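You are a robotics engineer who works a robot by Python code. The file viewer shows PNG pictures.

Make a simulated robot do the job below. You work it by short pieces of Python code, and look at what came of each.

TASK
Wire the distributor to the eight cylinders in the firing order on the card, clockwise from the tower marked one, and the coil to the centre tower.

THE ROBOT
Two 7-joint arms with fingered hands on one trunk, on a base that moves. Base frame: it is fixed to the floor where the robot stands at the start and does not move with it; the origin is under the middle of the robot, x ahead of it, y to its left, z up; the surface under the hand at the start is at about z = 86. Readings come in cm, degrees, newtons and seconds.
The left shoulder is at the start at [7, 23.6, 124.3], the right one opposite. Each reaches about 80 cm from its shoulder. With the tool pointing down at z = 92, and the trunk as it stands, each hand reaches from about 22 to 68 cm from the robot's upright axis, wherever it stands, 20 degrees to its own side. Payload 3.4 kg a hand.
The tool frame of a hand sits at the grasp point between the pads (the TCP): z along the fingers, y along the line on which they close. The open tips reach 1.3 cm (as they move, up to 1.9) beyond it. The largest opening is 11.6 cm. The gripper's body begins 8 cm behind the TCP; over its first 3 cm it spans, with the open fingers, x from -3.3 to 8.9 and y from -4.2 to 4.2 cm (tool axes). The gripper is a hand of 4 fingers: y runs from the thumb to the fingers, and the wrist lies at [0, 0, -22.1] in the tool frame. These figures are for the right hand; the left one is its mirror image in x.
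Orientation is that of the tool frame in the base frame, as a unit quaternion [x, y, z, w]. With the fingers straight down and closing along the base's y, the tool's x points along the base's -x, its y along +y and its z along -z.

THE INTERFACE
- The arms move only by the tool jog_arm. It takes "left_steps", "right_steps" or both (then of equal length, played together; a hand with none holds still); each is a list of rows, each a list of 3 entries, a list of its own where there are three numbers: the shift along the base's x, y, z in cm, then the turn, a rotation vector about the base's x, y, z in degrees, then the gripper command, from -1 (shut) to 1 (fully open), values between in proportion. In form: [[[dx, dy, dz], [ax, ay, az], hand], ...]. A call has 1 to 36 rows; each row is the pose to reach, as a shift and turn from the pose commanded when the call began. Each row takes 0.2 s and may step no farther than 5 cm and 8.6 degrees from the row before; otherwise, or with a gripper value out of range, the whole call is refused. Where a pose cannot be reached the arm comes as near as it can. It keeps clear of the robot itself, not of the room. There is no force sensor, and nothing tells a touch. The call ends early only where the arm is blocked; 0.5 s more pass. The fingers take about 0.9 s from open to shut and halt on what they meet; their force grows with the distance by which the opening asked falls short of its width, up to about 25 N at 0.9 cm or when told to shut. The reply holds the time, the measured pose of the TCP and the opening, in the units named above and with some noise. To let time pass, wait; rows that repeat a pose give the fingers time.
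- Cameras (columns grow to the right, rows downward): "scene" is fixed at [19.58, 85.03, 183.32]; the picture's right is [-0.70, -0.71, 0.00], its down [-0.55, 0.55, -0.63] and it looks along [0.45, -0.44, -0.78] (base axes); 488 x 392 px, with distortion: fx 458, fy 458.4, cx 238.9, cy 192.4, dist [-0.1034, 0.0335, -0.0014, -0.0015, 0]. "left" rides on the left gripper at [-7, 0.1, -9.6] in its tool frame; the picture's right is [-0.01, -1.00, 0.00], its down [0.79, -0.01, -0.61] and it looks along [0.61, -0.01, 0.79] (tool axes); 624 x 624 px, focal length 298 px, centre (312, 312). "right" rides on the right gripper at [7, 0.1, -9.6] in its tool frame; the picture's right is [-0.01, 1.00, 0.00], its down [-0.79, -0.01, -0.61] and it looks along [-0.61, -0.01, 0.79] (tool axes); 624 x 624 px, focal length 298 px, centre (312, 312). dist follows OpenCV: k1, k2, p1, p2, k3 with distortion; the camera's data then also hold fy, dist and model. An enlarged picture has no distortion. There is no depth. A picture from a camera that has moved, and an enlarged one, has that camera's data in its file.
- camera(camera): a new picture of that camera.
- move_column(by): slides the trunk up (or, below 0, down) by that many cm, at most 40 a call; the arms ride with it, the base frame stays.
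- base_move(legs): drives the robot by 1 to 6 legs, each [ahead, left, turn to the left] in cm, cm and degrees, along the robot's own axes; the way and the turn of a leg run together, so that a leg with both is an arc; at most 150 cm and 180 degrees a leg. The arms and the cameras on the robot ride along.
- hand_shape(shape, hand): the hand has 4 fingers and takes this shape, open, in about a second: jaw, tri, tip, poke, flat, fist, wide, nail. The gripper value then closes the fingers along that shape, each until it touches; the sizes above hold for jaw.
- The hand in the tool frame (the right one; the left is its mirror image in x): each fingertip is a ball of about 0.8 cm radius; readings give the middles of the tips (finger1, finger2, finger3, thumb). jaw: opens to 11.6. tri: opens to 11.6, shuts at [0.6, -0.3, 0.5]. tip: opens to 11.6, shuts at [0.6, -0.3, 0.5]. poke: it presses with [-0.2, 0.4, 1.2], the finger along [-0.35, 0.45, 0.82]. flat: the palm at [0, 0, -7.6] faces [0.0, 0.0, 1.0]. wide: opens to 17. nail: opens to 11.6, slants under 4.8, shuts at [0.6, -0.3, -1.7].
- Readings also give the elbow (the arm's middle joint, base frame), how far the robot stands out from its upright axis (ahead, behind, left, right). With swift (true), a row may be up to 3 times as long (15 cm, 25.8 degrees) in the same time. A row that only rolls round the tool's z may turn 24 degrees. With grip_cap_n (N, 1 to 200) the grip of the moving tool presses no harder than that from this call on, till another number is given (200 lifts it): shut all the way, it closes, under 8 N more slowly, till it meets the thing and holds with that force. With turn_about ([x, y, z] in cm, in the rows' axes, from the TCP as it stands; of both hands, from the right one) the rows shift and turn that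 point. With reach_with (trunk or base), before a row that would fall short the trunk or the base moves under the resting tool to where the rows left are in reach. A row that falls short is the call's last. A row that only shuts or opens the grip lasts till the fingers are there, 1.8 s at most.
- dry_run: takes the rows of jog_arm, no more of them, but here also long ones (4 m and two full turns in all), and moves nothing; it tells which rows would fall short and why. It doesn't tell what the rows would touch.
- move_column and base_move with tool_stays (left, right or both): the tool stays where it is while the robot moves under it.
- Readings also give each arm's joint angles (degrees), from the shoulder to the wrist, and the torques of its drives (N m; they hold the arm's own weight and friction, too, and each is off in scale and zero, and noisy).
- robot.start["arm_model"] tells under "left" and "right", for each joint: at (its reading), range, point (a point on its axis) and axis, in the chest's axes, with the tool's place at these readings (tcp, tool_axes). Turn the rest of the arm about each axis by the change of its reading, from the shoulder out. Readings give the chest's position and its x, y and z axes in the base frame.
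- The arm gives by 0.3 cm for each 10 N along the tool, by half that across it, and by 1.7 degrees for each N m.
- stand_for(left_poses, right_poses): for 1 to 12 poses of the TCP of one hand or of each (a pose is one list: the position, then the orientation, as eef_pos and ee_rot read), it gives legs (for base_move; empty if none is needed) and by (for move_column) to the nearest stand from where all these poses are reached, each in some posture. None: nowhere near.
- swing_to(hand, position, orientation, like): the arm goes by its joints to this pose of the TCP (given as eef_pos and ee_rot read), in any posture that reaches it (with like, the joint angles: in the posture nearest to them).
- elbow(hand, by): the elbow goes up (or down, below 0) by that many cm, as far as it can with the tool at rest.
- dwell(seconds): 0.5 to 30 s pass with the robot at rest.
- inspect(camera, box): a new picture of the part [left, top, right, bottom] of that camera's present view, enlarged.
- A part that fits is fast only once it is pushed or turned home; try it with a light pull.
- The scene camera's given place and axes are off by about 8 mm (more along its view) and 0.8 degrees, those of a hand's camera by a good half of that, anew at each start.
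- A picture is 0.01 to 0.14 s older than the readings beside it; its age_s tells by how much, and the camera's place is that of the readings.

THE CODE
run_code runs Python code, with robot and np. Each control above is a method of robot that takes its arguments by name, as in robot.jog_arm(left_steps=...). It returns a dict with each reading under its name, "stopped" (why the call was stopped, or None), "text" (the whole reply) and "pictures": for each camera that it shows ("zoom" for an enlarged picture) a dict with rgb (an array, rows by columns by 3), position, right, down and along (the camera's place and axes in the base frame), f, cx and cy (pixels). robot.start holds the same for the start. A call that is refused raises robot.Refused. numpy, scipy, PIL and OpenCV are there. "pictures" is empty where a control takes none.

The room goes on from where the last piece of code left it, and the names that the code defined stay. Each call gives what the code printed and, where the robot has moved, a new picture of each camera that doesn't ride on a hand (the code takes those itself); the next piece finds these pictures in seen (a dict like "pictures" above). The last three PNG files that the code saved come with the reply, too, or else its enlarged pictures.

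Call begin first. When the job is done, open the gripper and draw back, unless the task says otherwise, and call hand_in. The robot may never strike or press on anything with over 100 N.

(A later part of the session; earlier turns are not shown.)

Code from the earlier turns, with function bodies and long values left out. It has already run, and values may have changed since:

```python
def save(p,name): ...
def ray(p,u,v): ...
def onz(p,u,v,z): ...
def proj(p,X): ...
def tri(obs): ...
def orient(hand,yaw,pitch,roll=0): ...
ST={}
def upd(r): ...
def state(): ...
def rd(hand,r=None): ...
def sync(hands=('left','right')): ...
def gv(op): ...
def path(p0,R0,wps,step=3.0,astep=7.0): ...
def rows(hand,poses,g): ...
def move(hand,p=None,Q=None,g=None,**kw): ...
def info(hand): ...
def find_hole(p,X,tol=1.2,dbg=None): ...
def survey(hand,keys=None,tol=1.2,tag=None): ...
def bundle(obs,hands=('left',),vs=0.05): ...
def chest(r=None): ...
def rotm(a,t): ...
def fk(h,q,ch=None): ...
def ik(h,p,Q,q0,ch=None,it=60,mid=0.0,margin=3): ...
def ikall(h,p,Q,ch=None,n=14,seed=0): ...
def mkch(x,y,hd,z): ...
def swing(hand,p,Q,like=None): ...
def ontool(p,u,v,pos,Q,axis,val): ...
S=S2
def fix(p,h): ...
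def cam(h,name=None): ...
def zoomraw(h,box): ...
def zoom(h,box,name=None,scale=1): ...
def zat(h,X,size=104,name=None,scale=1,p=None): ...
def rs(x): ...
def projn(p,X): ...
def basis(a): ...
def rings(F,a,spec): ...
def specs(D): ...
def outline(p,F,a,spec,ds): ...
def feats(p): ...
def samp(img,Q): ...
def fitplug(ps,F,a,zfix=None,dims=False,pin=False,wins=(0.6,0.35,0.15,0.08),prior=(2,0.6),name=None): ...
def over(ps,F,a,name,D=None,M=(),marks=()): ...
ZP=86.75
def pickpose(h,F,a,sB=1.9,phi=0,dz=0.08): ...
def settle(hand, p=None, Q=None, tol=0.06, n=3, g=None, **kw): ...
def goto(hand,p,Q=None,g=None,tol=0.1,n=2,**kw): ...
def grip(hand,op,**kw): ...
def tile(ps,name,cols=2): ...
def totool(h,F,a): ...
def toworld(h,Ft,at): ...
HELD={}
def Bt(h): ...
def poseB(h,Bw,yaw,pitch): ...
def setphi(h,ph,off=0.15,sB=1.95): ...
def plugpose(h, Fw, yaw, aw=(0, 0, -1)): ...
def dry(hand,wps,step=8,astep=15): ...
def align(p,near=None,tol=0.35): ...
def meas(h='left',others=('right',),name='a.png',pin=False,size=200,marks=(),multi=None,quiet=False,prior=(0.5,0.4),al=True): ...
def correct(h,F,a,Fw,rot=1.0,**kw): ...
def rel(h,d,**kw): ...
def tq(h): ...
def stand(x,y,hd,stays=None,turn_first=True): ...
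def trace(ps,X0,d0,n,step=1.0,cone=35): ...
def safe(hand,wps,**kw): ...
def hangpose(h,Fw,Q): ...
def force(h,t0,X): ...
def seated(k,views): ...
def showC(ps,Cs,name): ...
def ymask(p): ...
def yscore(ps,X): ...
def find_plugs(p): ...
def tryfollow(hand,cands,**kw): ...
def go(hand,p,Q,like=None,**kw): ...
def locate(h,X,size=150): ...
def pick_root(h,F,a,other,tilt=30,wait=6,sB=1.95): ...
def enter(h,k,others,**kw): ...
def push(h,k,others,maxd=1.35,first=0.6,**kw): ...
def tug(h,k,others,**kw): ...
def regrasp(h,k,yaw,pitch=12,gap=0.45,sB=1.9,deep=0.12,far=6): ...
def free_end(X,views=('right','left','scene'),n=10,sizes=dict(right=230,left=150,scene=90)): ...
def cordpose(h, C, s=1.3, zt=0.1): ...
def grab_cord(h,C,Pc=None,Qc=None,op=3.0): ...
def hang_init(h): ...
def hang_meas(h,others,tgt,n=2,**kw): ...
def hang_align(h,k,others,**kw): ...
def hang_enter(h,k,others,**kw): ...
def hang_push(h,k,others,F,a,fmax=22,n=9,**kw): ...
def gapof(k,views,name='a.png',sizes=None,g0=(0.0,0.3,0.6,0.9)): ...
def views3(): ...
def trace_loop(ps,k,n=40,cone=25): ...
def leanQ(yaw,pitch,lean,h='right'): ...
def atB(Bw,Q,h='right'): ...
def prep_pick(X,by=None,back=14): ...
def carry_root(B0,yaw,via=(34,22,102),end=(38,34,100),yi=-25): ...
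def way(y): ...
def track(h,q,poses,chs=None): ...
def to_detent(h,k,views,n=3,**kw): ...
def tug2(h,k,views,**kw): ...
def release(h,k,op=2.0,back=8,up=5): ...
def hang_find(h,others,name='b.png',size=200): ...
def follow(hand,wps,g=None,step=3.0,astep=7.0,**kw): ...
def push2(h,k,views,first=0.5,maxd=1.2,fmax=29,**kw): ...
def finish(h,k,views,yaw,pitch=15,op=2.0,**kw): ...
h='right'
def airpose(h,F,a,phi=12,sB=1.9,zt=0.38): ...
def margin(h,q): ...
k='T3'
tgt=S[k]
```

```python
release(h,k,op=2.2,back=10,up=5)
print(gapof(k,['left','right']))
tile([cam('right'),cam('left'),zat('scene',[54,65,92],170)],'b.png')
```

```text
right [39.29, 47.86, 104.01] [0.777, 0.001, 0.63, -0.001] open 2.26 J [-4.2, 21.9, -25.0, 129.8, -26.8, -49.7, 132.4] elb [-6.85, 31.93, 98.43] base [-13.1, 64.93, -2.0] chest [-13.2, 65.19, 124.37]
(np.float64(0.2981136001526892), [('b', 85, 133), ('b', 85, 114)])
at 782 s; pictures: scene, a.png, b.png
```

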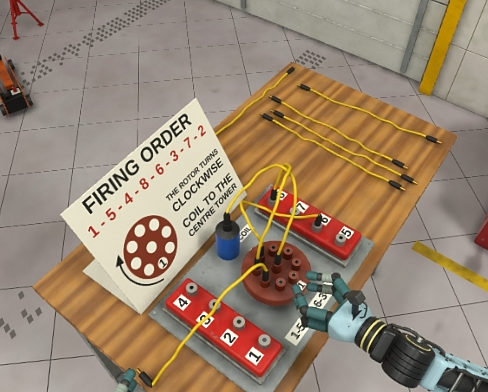

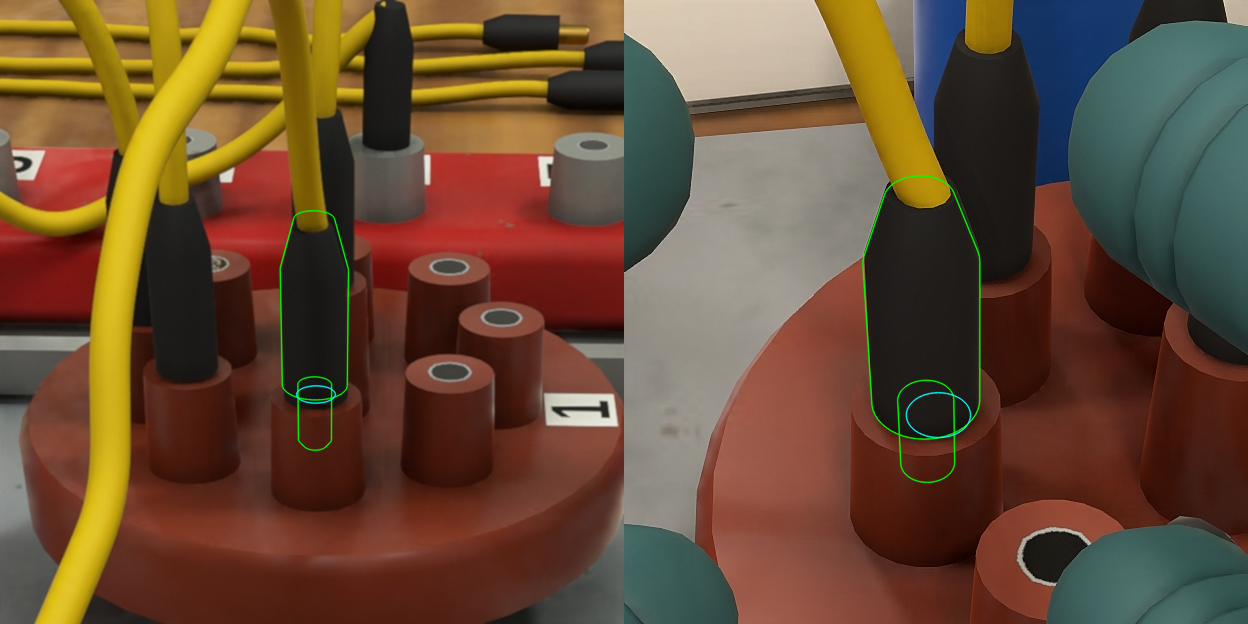

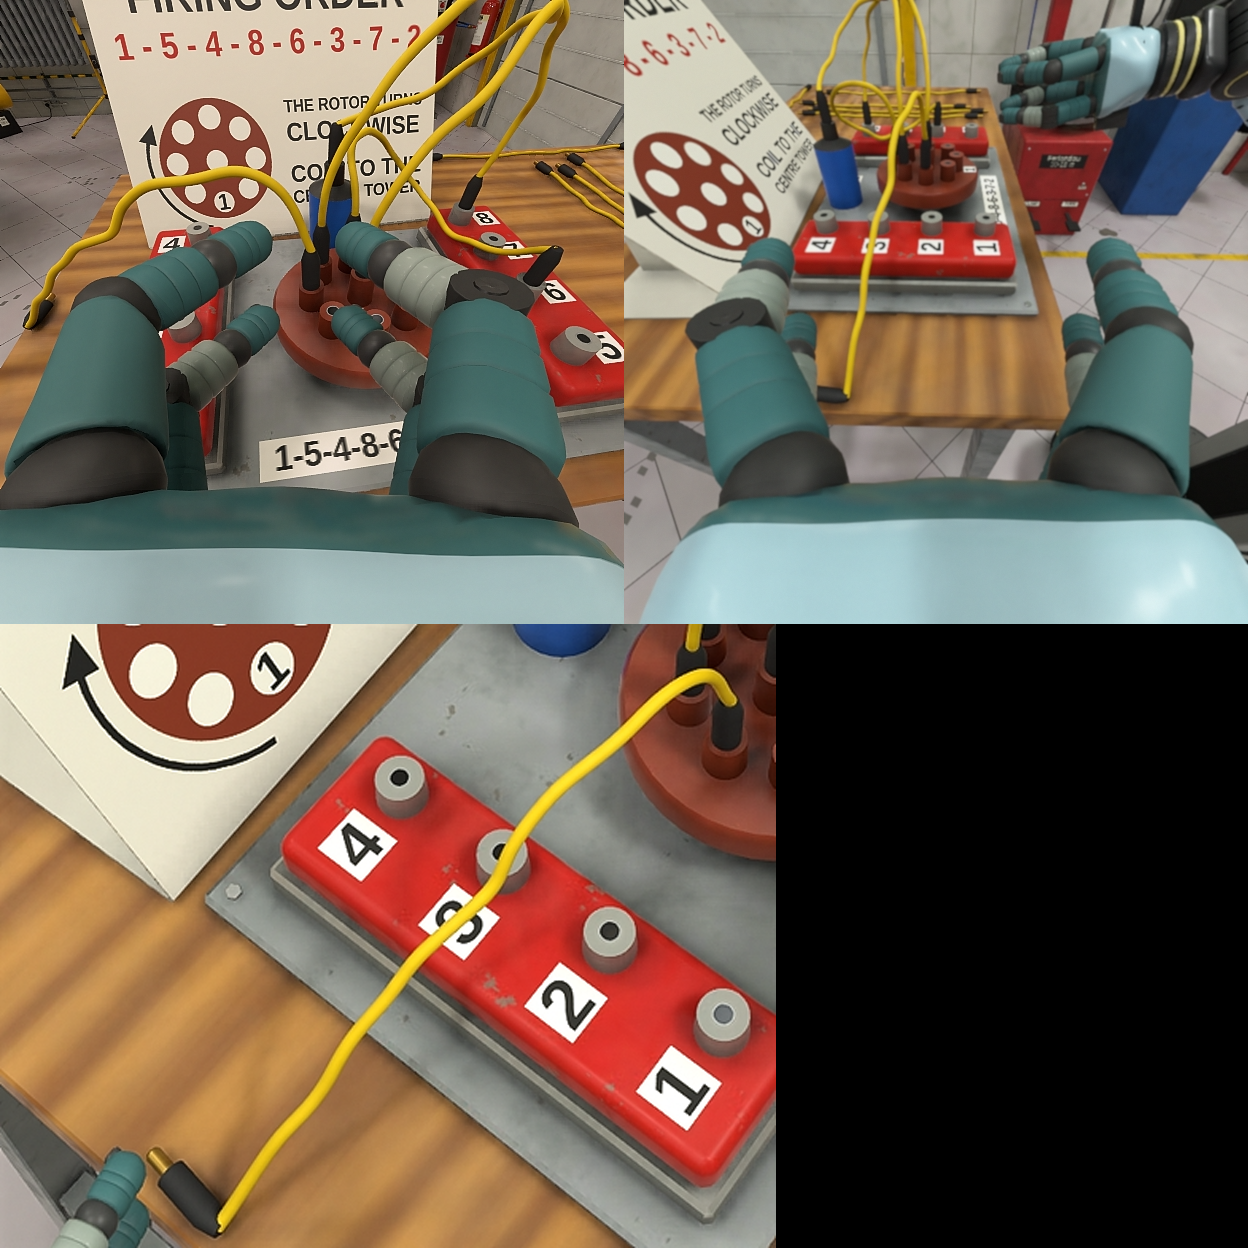

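```python
go('left',[46,88,101],orient('left',-80,35)); grip('left',3.0)
safe('right',[(np.array([34,62,104.]),orient('right',25,18))],step=2.5); grip('right',11.6)
X=onz(cam('scene') if False else zat('scene',[54,65,92],170),190,570,ZP); print(X)
F2,a2,ps=free_end(X,views=('left','right','scene'),sizes=dict(left=230,right=170,scene=90))
over(ps,F2,a2,'a.png')
```

```text
[38.9  83.53 86.75]
Traceback (most recent call last):
  File "code127", line 5, in <module>
    F2,a2,ps=free_end(X,views=('left','right','scene'),sizes=dict(left=230,right=170,scene=90))
             ~~~~~~~~^^^^^^^^^^^^^^^^^^^^^^^^^^^^^^^^^^^^^^^^^^^^^^^^^^^^^^^^^^^^^^^^^^^^^^^^^^
  File "code63", line 9, in free_end
    F,a,q=fitplug(ps,o[0][0],o[0][1]); print('plug',F,a,q)
                     ~^^^
IndexError: list index out of range
at 789 s; pictures: scene, 1685_zoom.png, 1687_zoom.png, 1689_zoom.png
```

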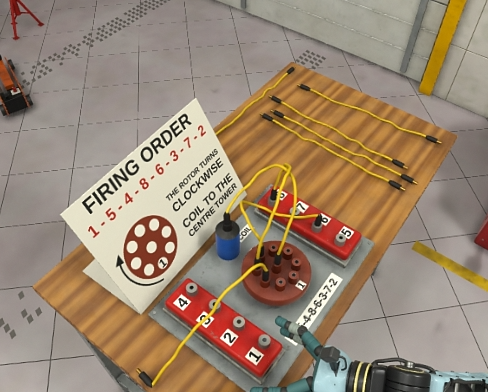

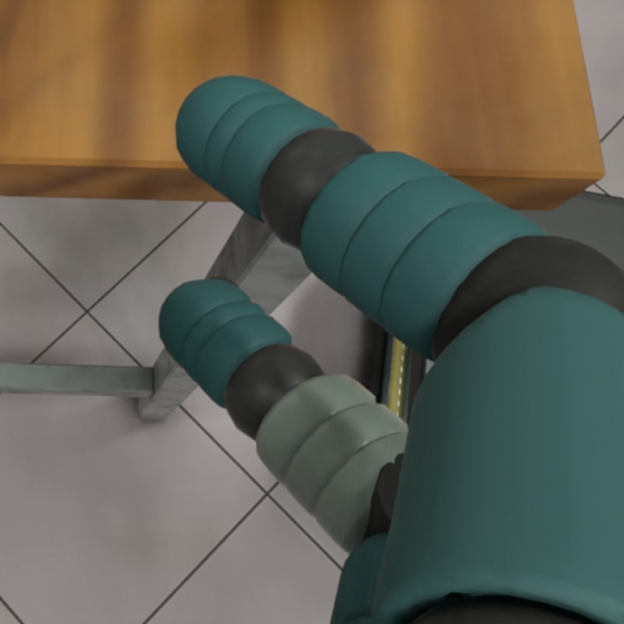

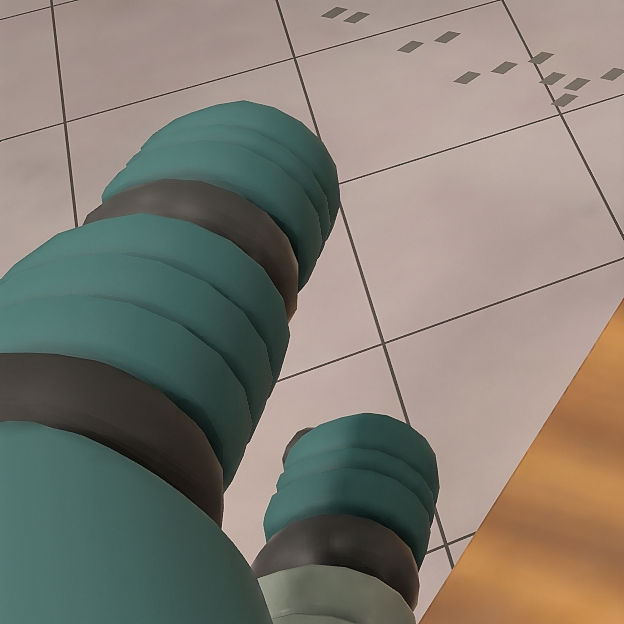

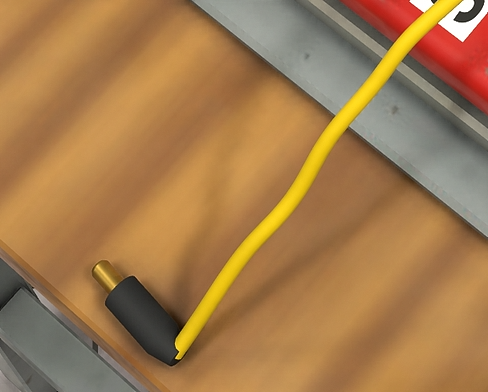

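```python
X=onz(zat('scene',[54,65,92],170),119,358,ZP); print(X)
F2,a2,ps=free_end(X-[0,2,0],views=('left','right','scene'),sizes=dict(left=230,right=170,scene=90))
J=F2-3.5*a2; d=(S['T3']+[0,0,15]-J); d/=np.linalg.norm(d)
C=trace(ps,J,d,12); print(C)
over(ps,F2,a2,'a.png'); showC(ps,[C],'b.png')
```

```text
[53.07 78.74 86.75]
(array([54.38, 78.8 , 86.75]), array([1.  , 0.03, 0.  ]), 0.8617886178861789)
(array([51.1 , 78.7 , 86.75]), array([-0.99, -0.13, -0.  ]), 0.6915887850467289)
plug [54.3  78.81 86.91] [ 1.    0.03 -0.02] [('b', 6, 122), ('b', 41, 113), ('b', 106, 123)]
[[50.8  78.71 86.97]
 [50.91 77.96 87.62]
 [50.9  77.26 88.33]
 [50.86 76.6  89.09]
 [50.82 75.95 89.84]
 [50.75 75.23 90.54]
 [50.66 74.48 91.19]
 [50.54 73.66 91.75]
 [50.44 72.88 92.37]
 [50.42 72.15 93.05]
 [50.42 71.49 93.8 ]
 [50.46 70.78 94.5 ]
 [50.42 70.02 95.16]]
at 789 s; pictures: b.png
```

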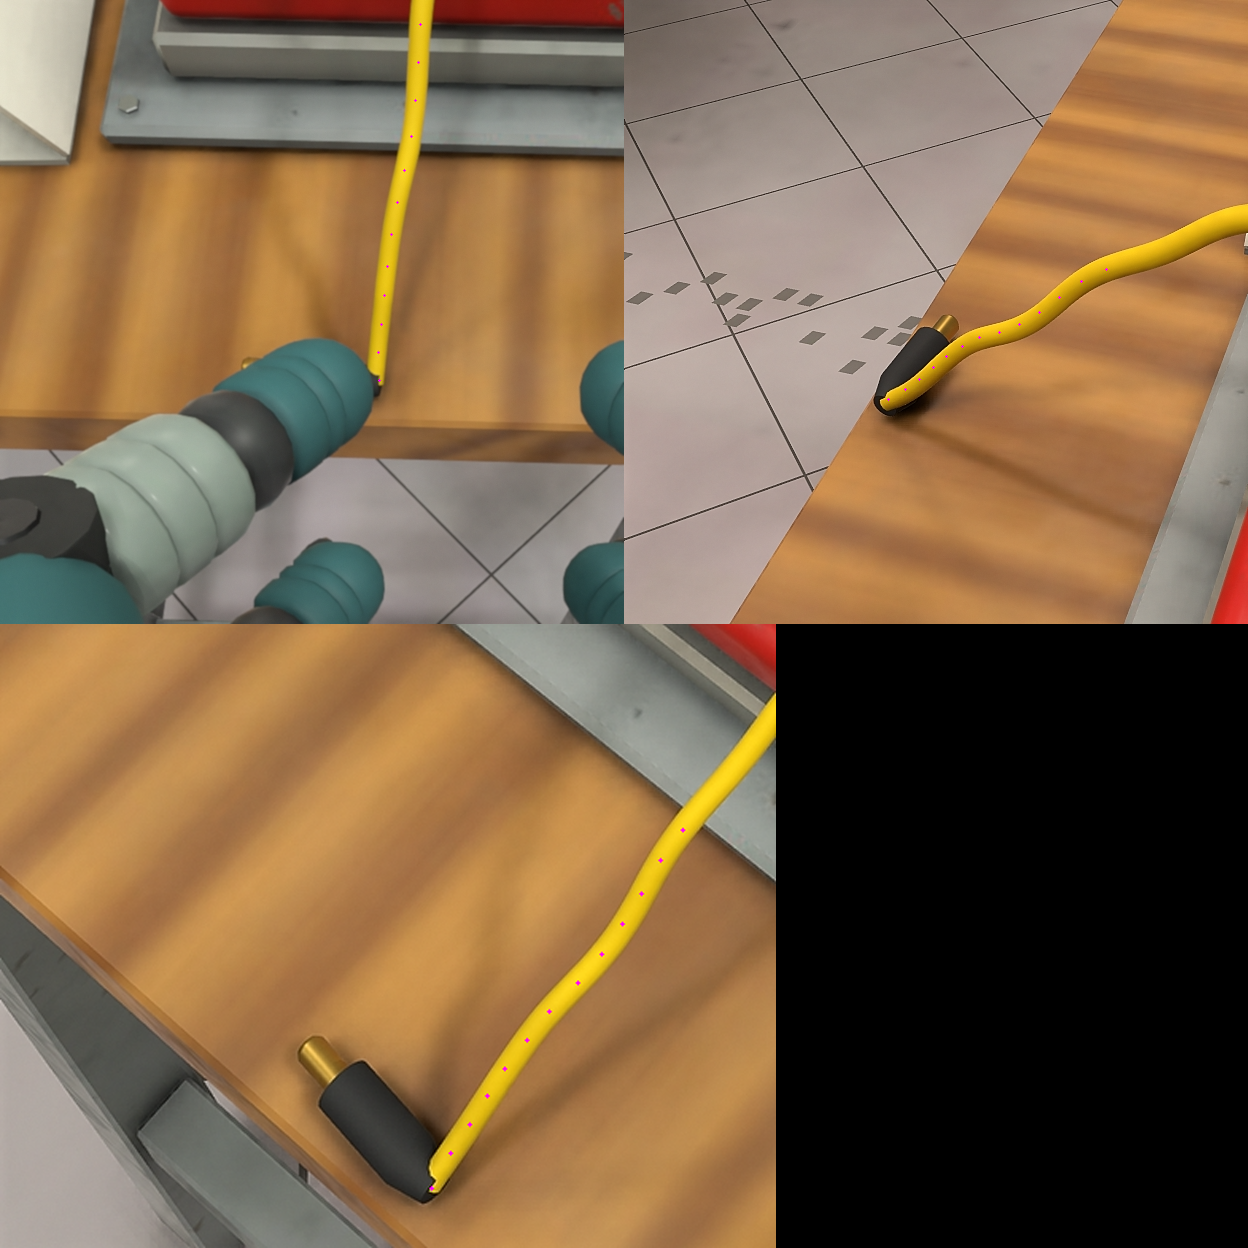

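```python
stand(-3,67,0,stays='both')
h='left'; k='c4'; tgt=S[k]
Pc,Qc=cordpose(h,C,s=1.8); print(Pc)
Qi=orient(h,-80,10)
print(dry(h,[(Pc-Qc.apply([0,0,7]),Qc),(Pc,Qc),(Pc+[0,-2,14],orient(h,-85,15)),(tgt+[0,0,12],Qi),(tgt+[0,0,4],Qi)]))
grab_cord(h,C,Pc,Qc)
z=[zat('right',C[3],140),zat('scene',C[3],82)]; showC(z,[C[:8]],'b.png')
```

```text
base [-9.33, 65.93, 0.1] L [45.9, 87.85, 101.05] R [34.07, 62.02, 104.14]
cord yaw -94 pitch 44
[50.8  76.16 89.63]
left hand would fall short: row 9, 10 (row 9: the arm is stretched; short by 3.4 cm and 1.0 degrees; the last pose is in reach with the trunk moved by -20.0 cm; with reach_with the robot looks for a place from which the rows are in reach)
left [50.83, 76.22, 89.65] [0.675, 0.624, -0.288, 0.269] open 2.98 J [59.0, 15.3, -48.0, 32.0, 94.7, -79.7, -4.3] elb [22.16, 94.82, 111.91] base [-9.33, 65.92, 0.1] chest [-8.56, 66.08, 124.22]
at 798 s; pictures: scene, a.png, b.png
```

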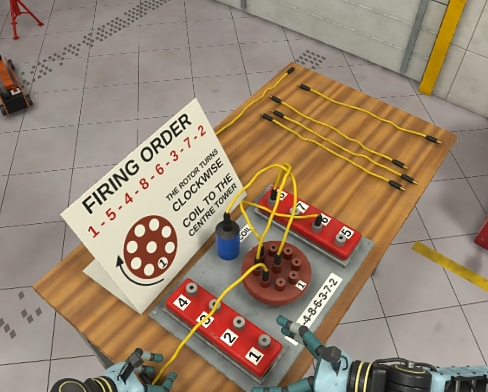

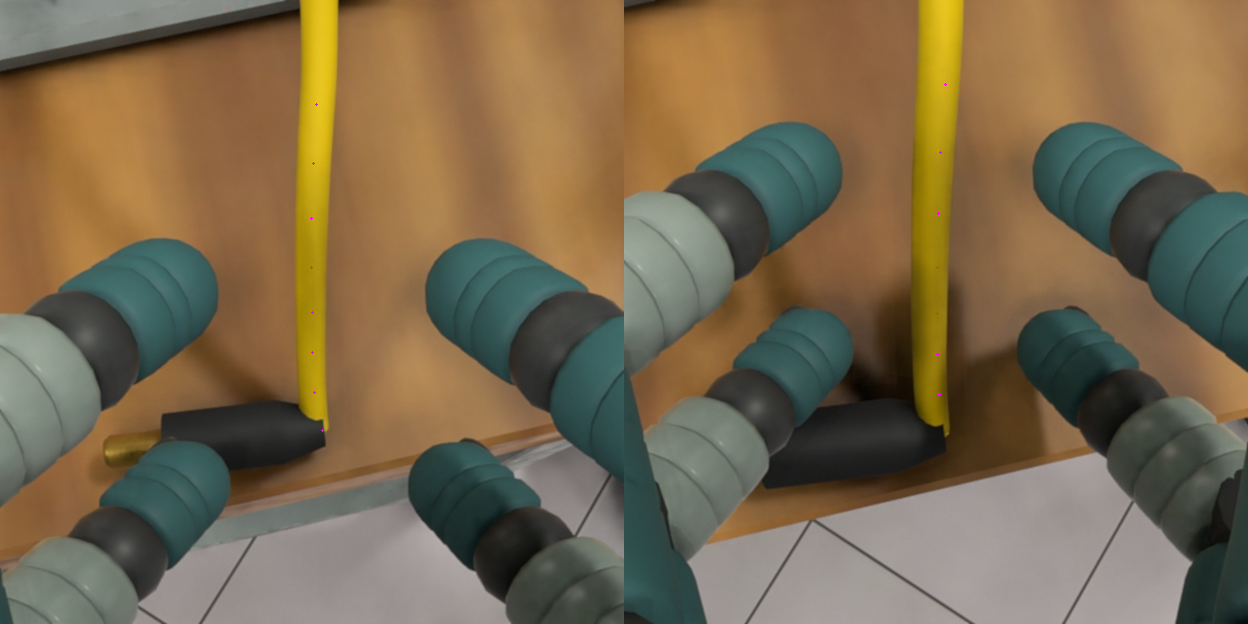

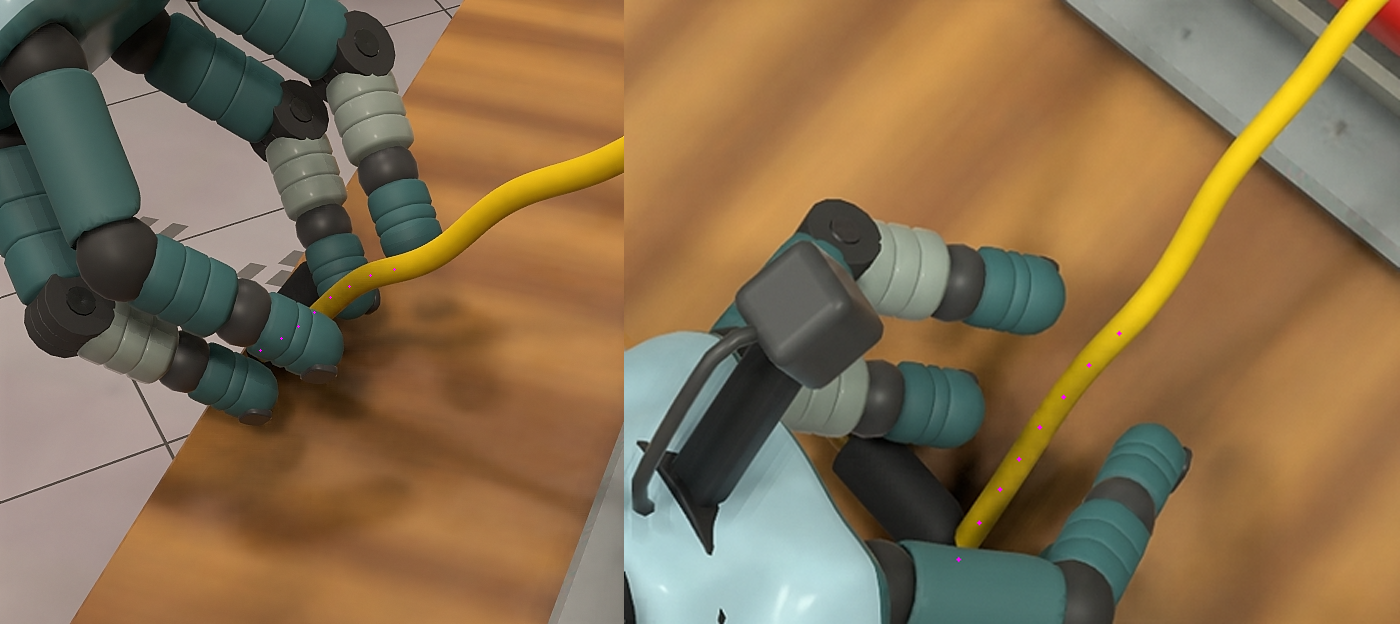

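```python
go('right',[33,55,112],orient('right',15,28))
stand(0,68,0,stays='left'); info('left'); info('right')
goto(h,Pc,Qc,tol=0.08)
print(dry(h,[(Pc+[0,-2,14],orient(h,-85,15)),(tgt+[0,0,12],Qi),(tgt+[0,0,4],Qi)]))
z=[zat('left',C[3],250),zat('right',C[3],140),zat('scene',C[3],82)]; showC(z,[C[:8]],'b.png')
```

```text
no: right hand would fall short: row 1, 2 (row 1: joint 4 at its end (1 is at the shoulder); short by 4.9 cm and 7.0 degrees; the last pose is in reach with the trunk moved b
Traceback (most recent call last):
  File "code130", line 2, in <module>
    go('right',[33,55,112],orient('right',15,28))
    ~~^^^^^^^^^^^^^^^^^^^^^^^^^^^^^^^^^^^^^^^^^^^
  File "code56", line 11, in go
    if not tryfollow(hand,[[(p,Q)]],**kw): swing(hand,p,Q,like)
                                           ~~~~~^^^^^^^^^^^^^^^
  File "code10", line 4, in swing
    r=upd(robot.swing_to(hand=hand,position=[float(a) for a in p],orientation=[float(a) for a in Q.as_quat()],**kw))
          ~~~~~~~~~~~~~~^^^^^^^^^^^^^^^^^^^^^^^^^^^^^^^^^^^^^^^^^^^^^^^^^^^^^^^^^^^^^^^^^^^^^^^^^^^^^^^^^^^^^^^^^^^
Refused: it found no way there; nothing moved
at 798 s; pictures: scene
```

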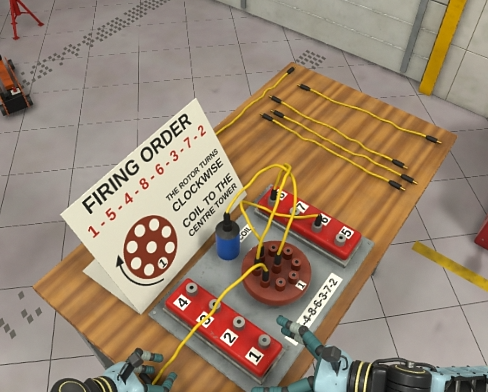

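```python
stand(-5,68,-17,stays='both'); info('left'); info('right')
goto(h,Pc,Qc,tol=0.08)
print(dry(h,[(Pc+[0,-2,14],orient(h,-85,15)),(tgt+[0,0,12],Qi),(tgt+[0,0,4],Qi)]))
z=[zat('left',C[3],250),zat('right',C[3],140),zat('scene',C[3],82)]; showC(z,[C[:8]],'b.png')
```

```text
base [-4.29, 67.9, -16.9] L [50.67, 76.35, 89.7] R [34.01, 62.09, 104.2]
left [50.67, 76.35, 89.7] [0.674, 0.626, -0.287, 0.268] open 2.98 J [27.8, 54.1, -36.8, 83.3, 103.9, -65.5, 14.8] elb [24.94, 105.68, 110.02] base [-4.29, 67.9, -16.9] chest [-4.39, 68.04, 124.42]
right [34.01, 62.09, 104.2] [0.79, 0.176, 0.574, -0.126] open 11.51 J [2.2, 25.3, -51.9, 139.6, -7.7, -51.7, 114.8] elb [-4.74, 33.36, 98.88] base [-4.29, 67.9, -16.9] chest [-4.39, 68.04, 124.42]
every row is in reach
at 805 s; pictures: scene, b.png
```

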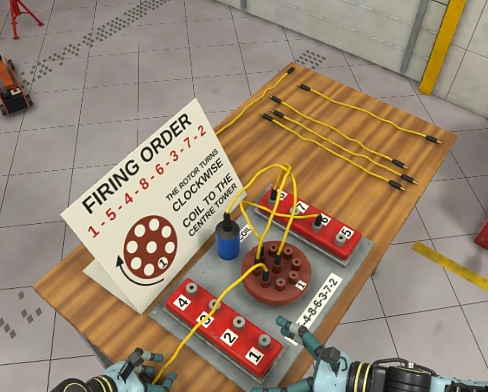

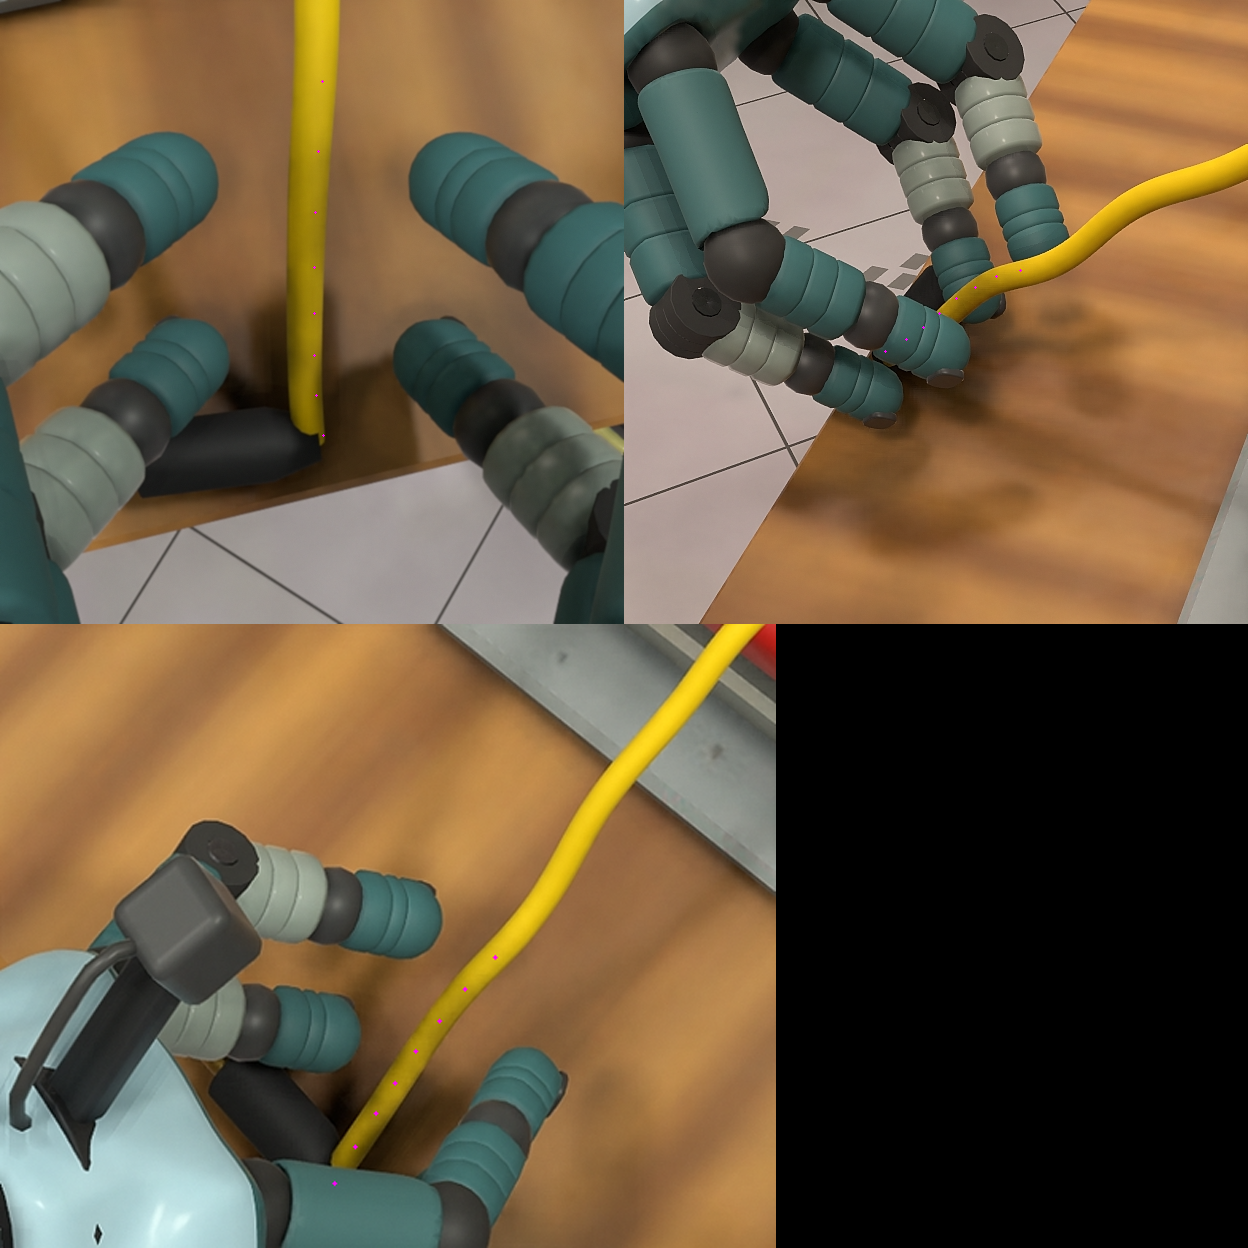

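```python
grip(h,0,grip_cap_n=200); print(ST['r'][h+'_fingertips'])
safe(h,[(Pc+[0,-1,6],orient(h,-90,35)),(np.array([52,71,104.]),orient(h,-84,12))],step=1.2,astep=4)
go('right',[38,61,104],orient('right',8,14))
upd(robot.dwell(seconds=1.5)); print(ST['r'][h+'_fingertips'])
hang_init(h); hang_find(h,['right'],name='a.png',size=240); tile([cam('left'),cam('right')],'b.png')
```

```text
[[-1.92, 1.03, 0.64], [1.94, 0.84, 0.69], [1.96, -0.99, 0.57], [-1.89, -0.74, 0.64]]
[[-1.88, 0.92, 0.57], [1.94, 0.84, 0.69], [1.88, -1.02, 0.71], [-1.88, -0.63, 0.47]]
hang [51.77 71.57 96.8 ] [-0.08 -0.08 -0.99] [('b', 46, 91), ('b', 112, 133)] joint in tool [3.86 0.07 0.3 ]
at 814 s; pictures: scene, a.png, b.png
```

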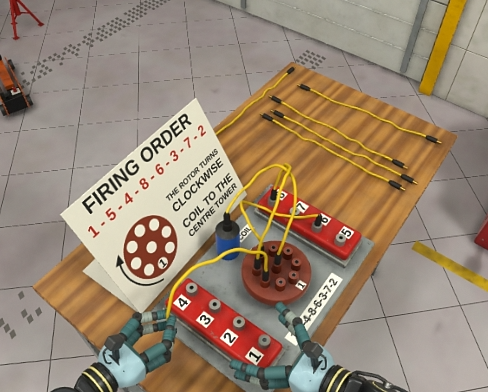

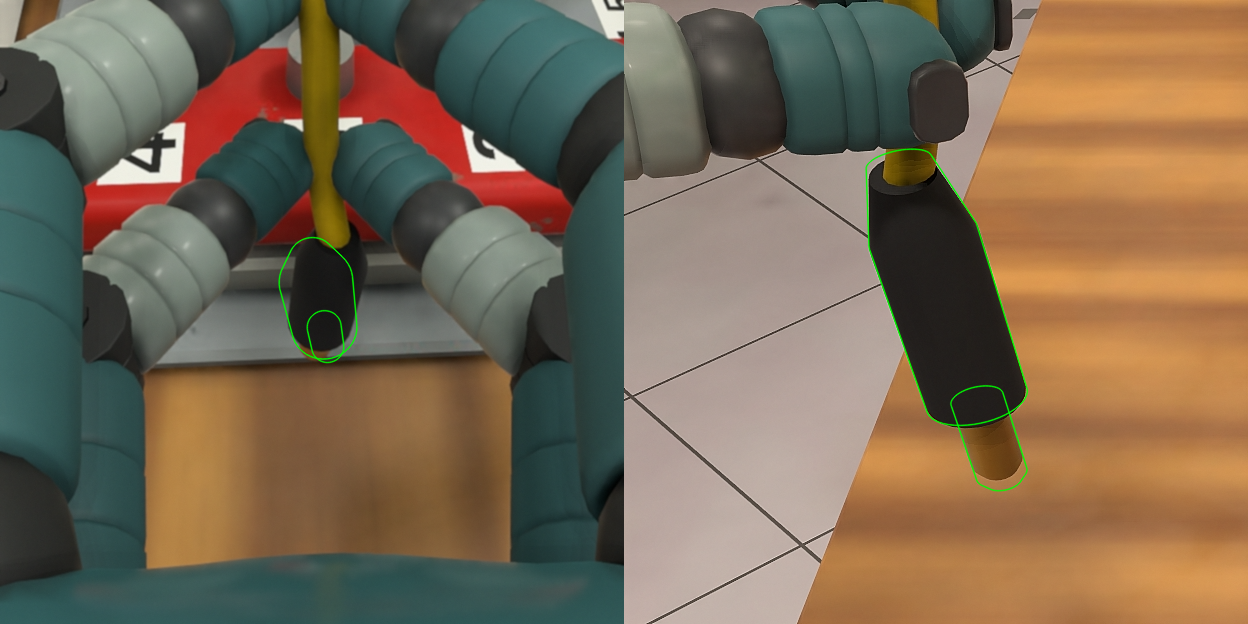

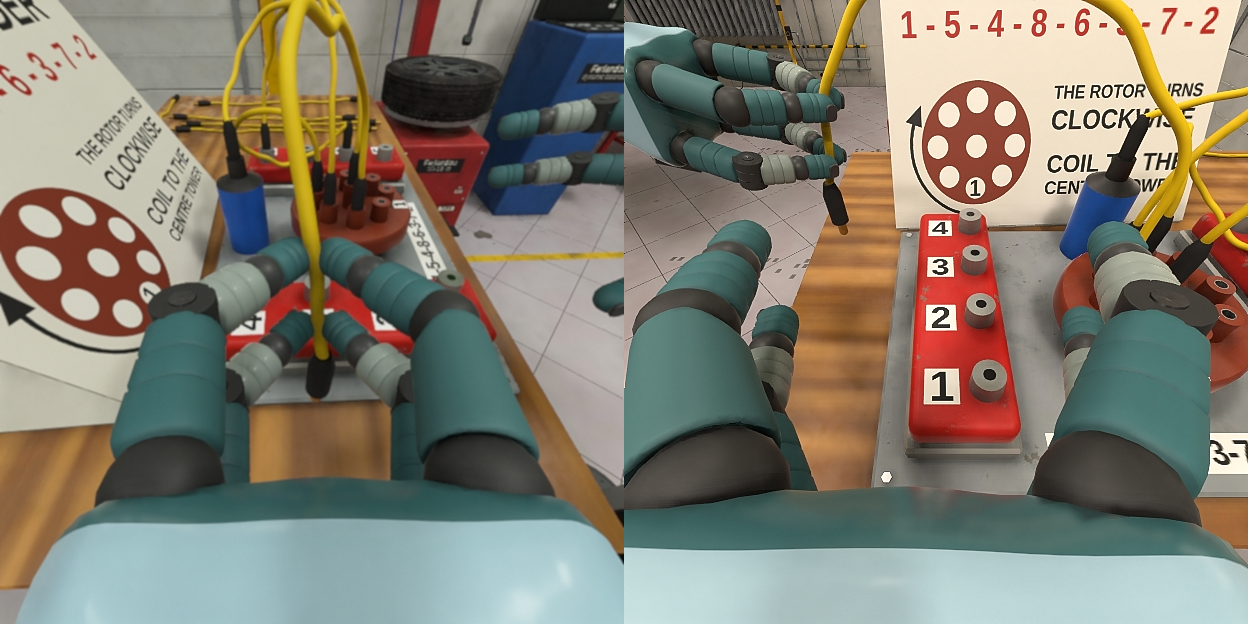

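```python
def hang_find(h,others,name='b.png',size=200,marks=(),al=False,ss=(1.2,1.9,2.6)):
    p,Q=rd(h); F,a=toworld(h,*HELD[h]); ps=[zat(h,F-0.5*a,size)]+[zat(o,F-0.5*a,104 if o!='scene' else 82) for o in others]; best=None
    if al: ps=[align(x,F) for x in ps]
    ty=Q.apply([0,1,0])
    for s in ss:
      for zt in (-0.1,0.5):
       for ly,oy in ((0,0),(0.15,-0.35),(-0.15,0.35)):
        b=Bt(h).copy(); b[0]*=(1.9+s)/1.9; b[2]=zt; b[1]=oy; Hg=p+Q.apply(b); a=np.array([0,0,-1.])+ly*ty; a/=np.linalg.norm(a)
        F,a,q=fitplug(ps,Hg+3.5*a,a,prior=(0.7,0.2),wins=(0.5,0.25,0.1)); sc=sum(x[1] for x in q)
        if best is None or sc>best[0]: best=(sc,F,a,q)
    sc,F,a,q=best; F,a,q=fitplug(ps,F,a,prior=(0.7,0.3),wins=(0.15,0.08)); HELD[h]=totool(h,F,a); ST['F']=(F,a); over(ps,F,a,name,marks=marks); print('hang',F,a,q,'joint in tool',Q.inv().apply(F-3.5*a-p))
hang_find(h,['right'],name='a.png',size=240)
safe(h,[hangpose(h,tgt+[-2,4,4.5],Qi),hangpose(h,tgt+[0,0,3],Qi)],step=1.0,astep=3); upd(robot.dwell(seconds=1.5))
hang_find(h,['right'],name='b.png',size=240,marks=[tgt],al=True); info(h)
```

```text
hang [51.52 71.57 96.89] [-0.02  0.   -1.  ] [('b', 49, 97), ('b', 119, 130)] joint in tool [ 3.71 -0.43  0.5 ]
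hang [59.37 60.23 96.85] [ 0.02  0.   -1.  ] [('b', 88, 100), ('b', 120, 131)] joint in tool [ 3.6  -0.18  0.55]
left [59.5, 60.15, 103.99] [0.495, 0.586, -0.414, 0.49] open 0.01 J [38.5, 31.8, -31.6, 72.9, 114.2, -50.1, 16.6] elb [29.14, 96.15, 106.88] base [-4.3, 67.9, -16.9] chest [-4.28, 68.05, 124.4]
at 819 s; pictures: scene, a.png, b.png
```

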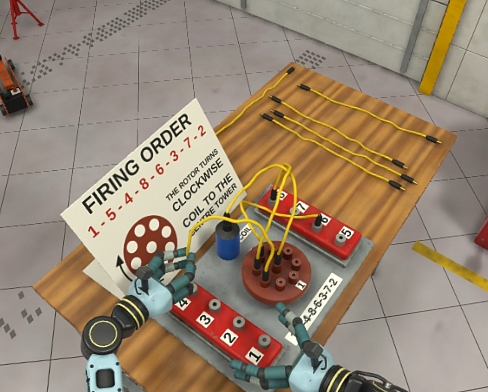

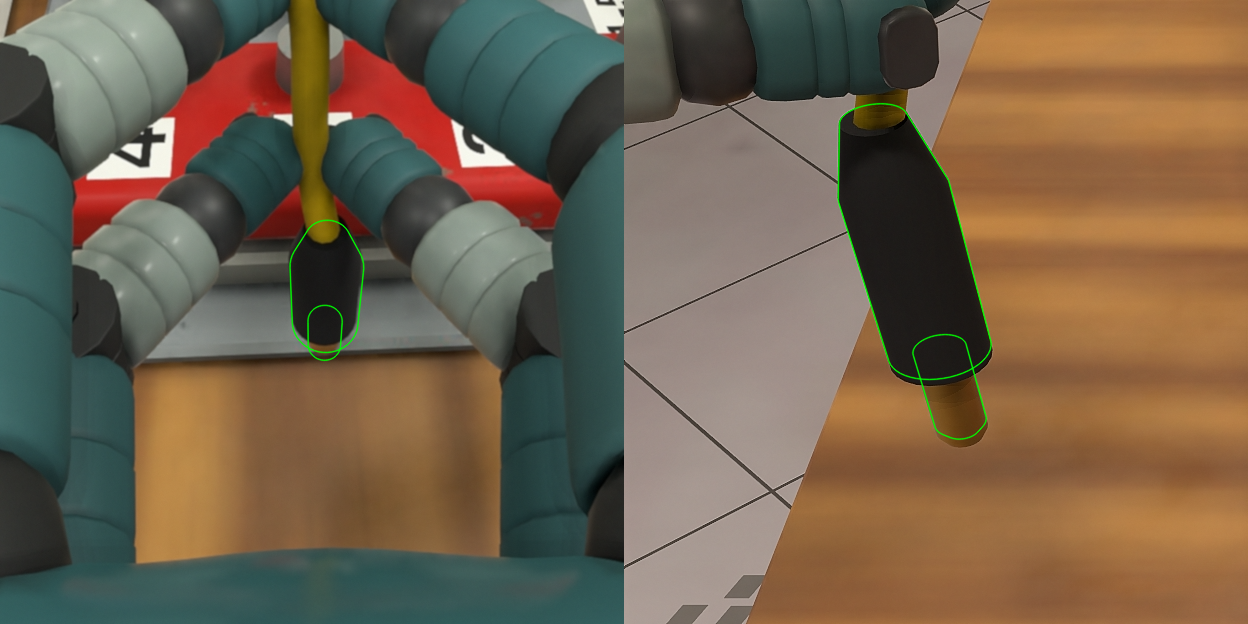

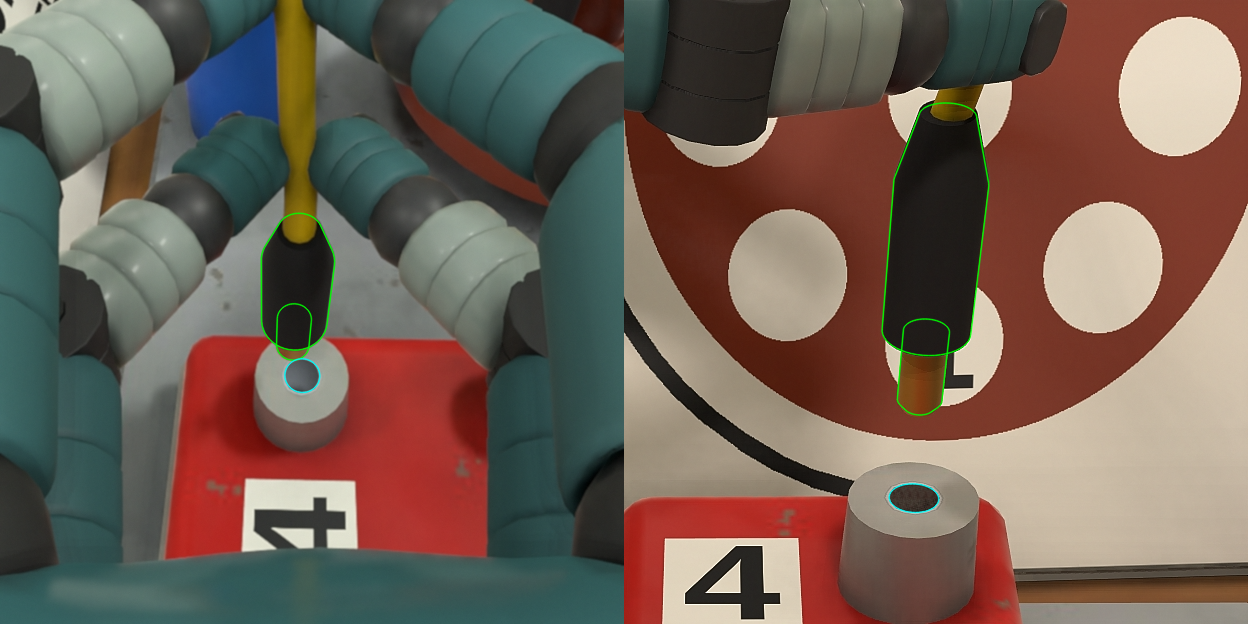

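```python
F,a=hang_enter(h,k,['right'],size=240)
```

```text
joint err [0.24 0.06 3.11] tip err [0.36 0.06 1.71] a [ 0.02  0.   -1.  ]
joint err [-0.04  0.06  1.85] tip err [0.01 0.08 0.45] a [ 0.01  0.   -1.  ]
face err [-0.06  0.07  1.  ] a [ 0.02 -0.   -1.  ] force [-0.03 -0.53 -3.79] defl [ 0.08 -0.03 -0.18]
at 824 s; pictures: scene, a.png
```

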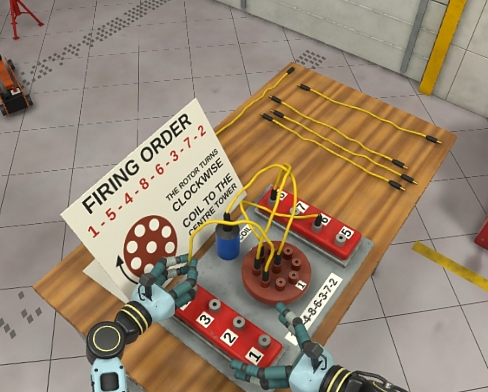

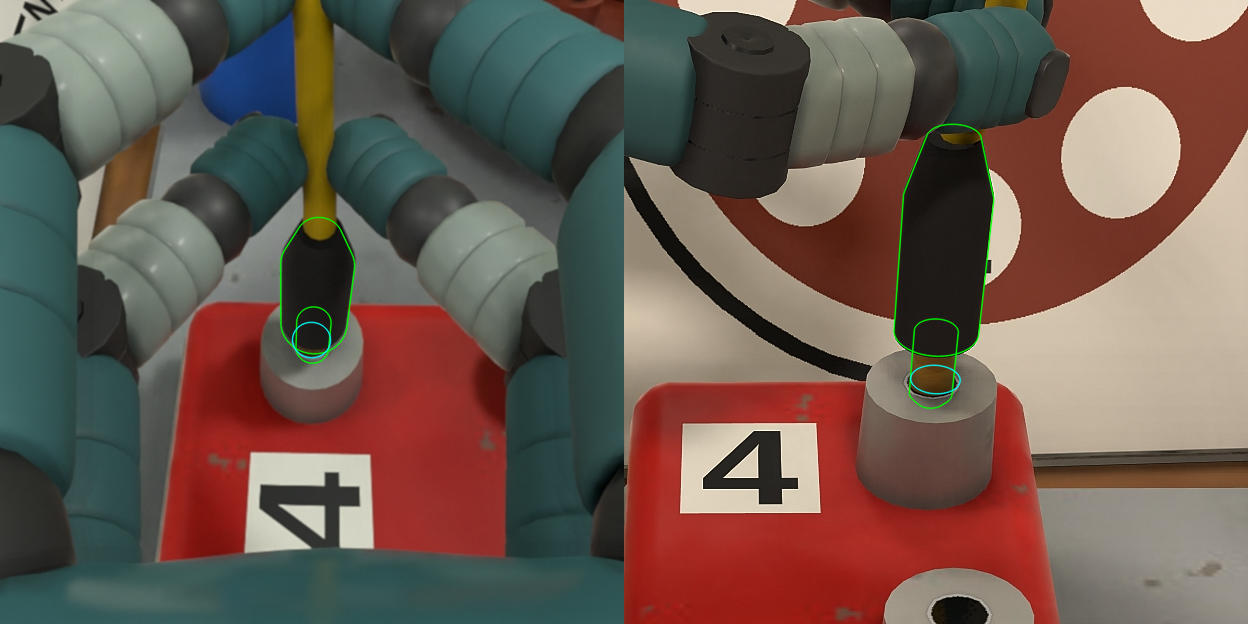

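```python
print(finish(h,k,['right'],-80,pitch=12,op=2.6))
```

```text
gap 0.73 [('b', 109, 127)] [ 0.47 -0.15 -5.52]
gap 0.48 [('b', 100, 126)] [ 0.24 -0.58 -7.11]
left [59.06, 60.06, 98.08] [0.499, 0.596, -0.403, 0.482] open 2.76 J [35.7, 28.9, -32.3, 66.7, 115.3, -49.9, 8.6] elb [28.13, 95.41, 105.74] base [-4.3, 67.9, -16.9] chest [-4.34, 68.04, 124.19]
[[-1.88, 0.64, 0.6], [1.98, 1.17, 0.49], [1.88, -1.14, 0.47], [-1.86, -0.23, 0.43]] [-0.09  0.55 -0.42]
gap 0.66 [('b', 28, 126)] force [-2.87  1.18 -6.64] defl [-0.01  0.16 -0.56] down 0.02
gap 0.61 [('b', 29, 126)] force [ -2.48   1.4  -13.75] defl [-0.18 -0.07 -0.63] down 0.25
gap 0.54 [('b', 31, 126)] force [ -2.19   1.53 -17.2 ] defl [ 0.    0.11 -0.81] down 0.37
gap 0.43 [('b', 26, 126)] force [ -2.95   1.46 -20.18] defl [-0.07  0.13 -0.95] down 0.53
gap -0.32 [('b', 41, 125)] force [ -2.55   2.03 -18.67] defl [-0.16  0.12 -0.99] down 0.79
tug: gap -0.43 force [-1.97  1.28  5.29]
seated True True
True
at 839 s; pictures: scene, a.png
```

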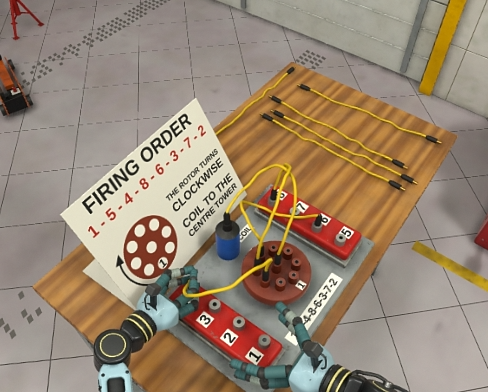

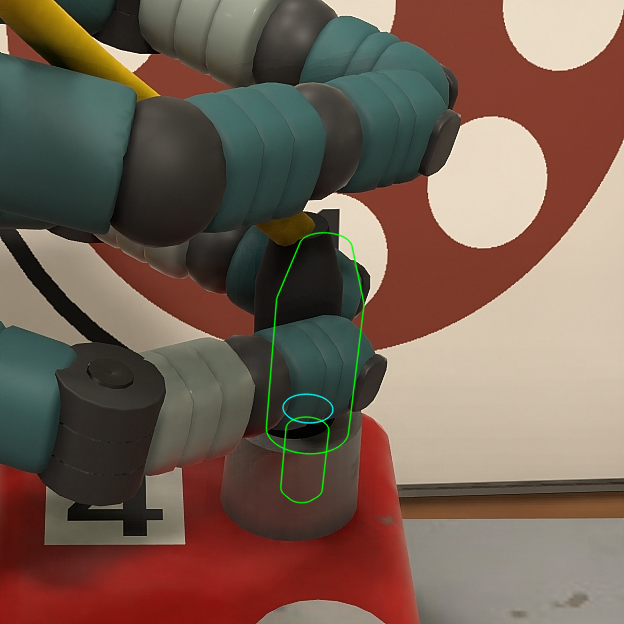

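```python
grip(h,3.0); upd(robot.dwell(seconds=1))
tile([cam('left'),zat('right',tgt+[-2,3,7],300),zat('scene',tgt+[-2,2,6],130)],'a.png')
```

```text
at 841 s; pictures: scene, a.png
```

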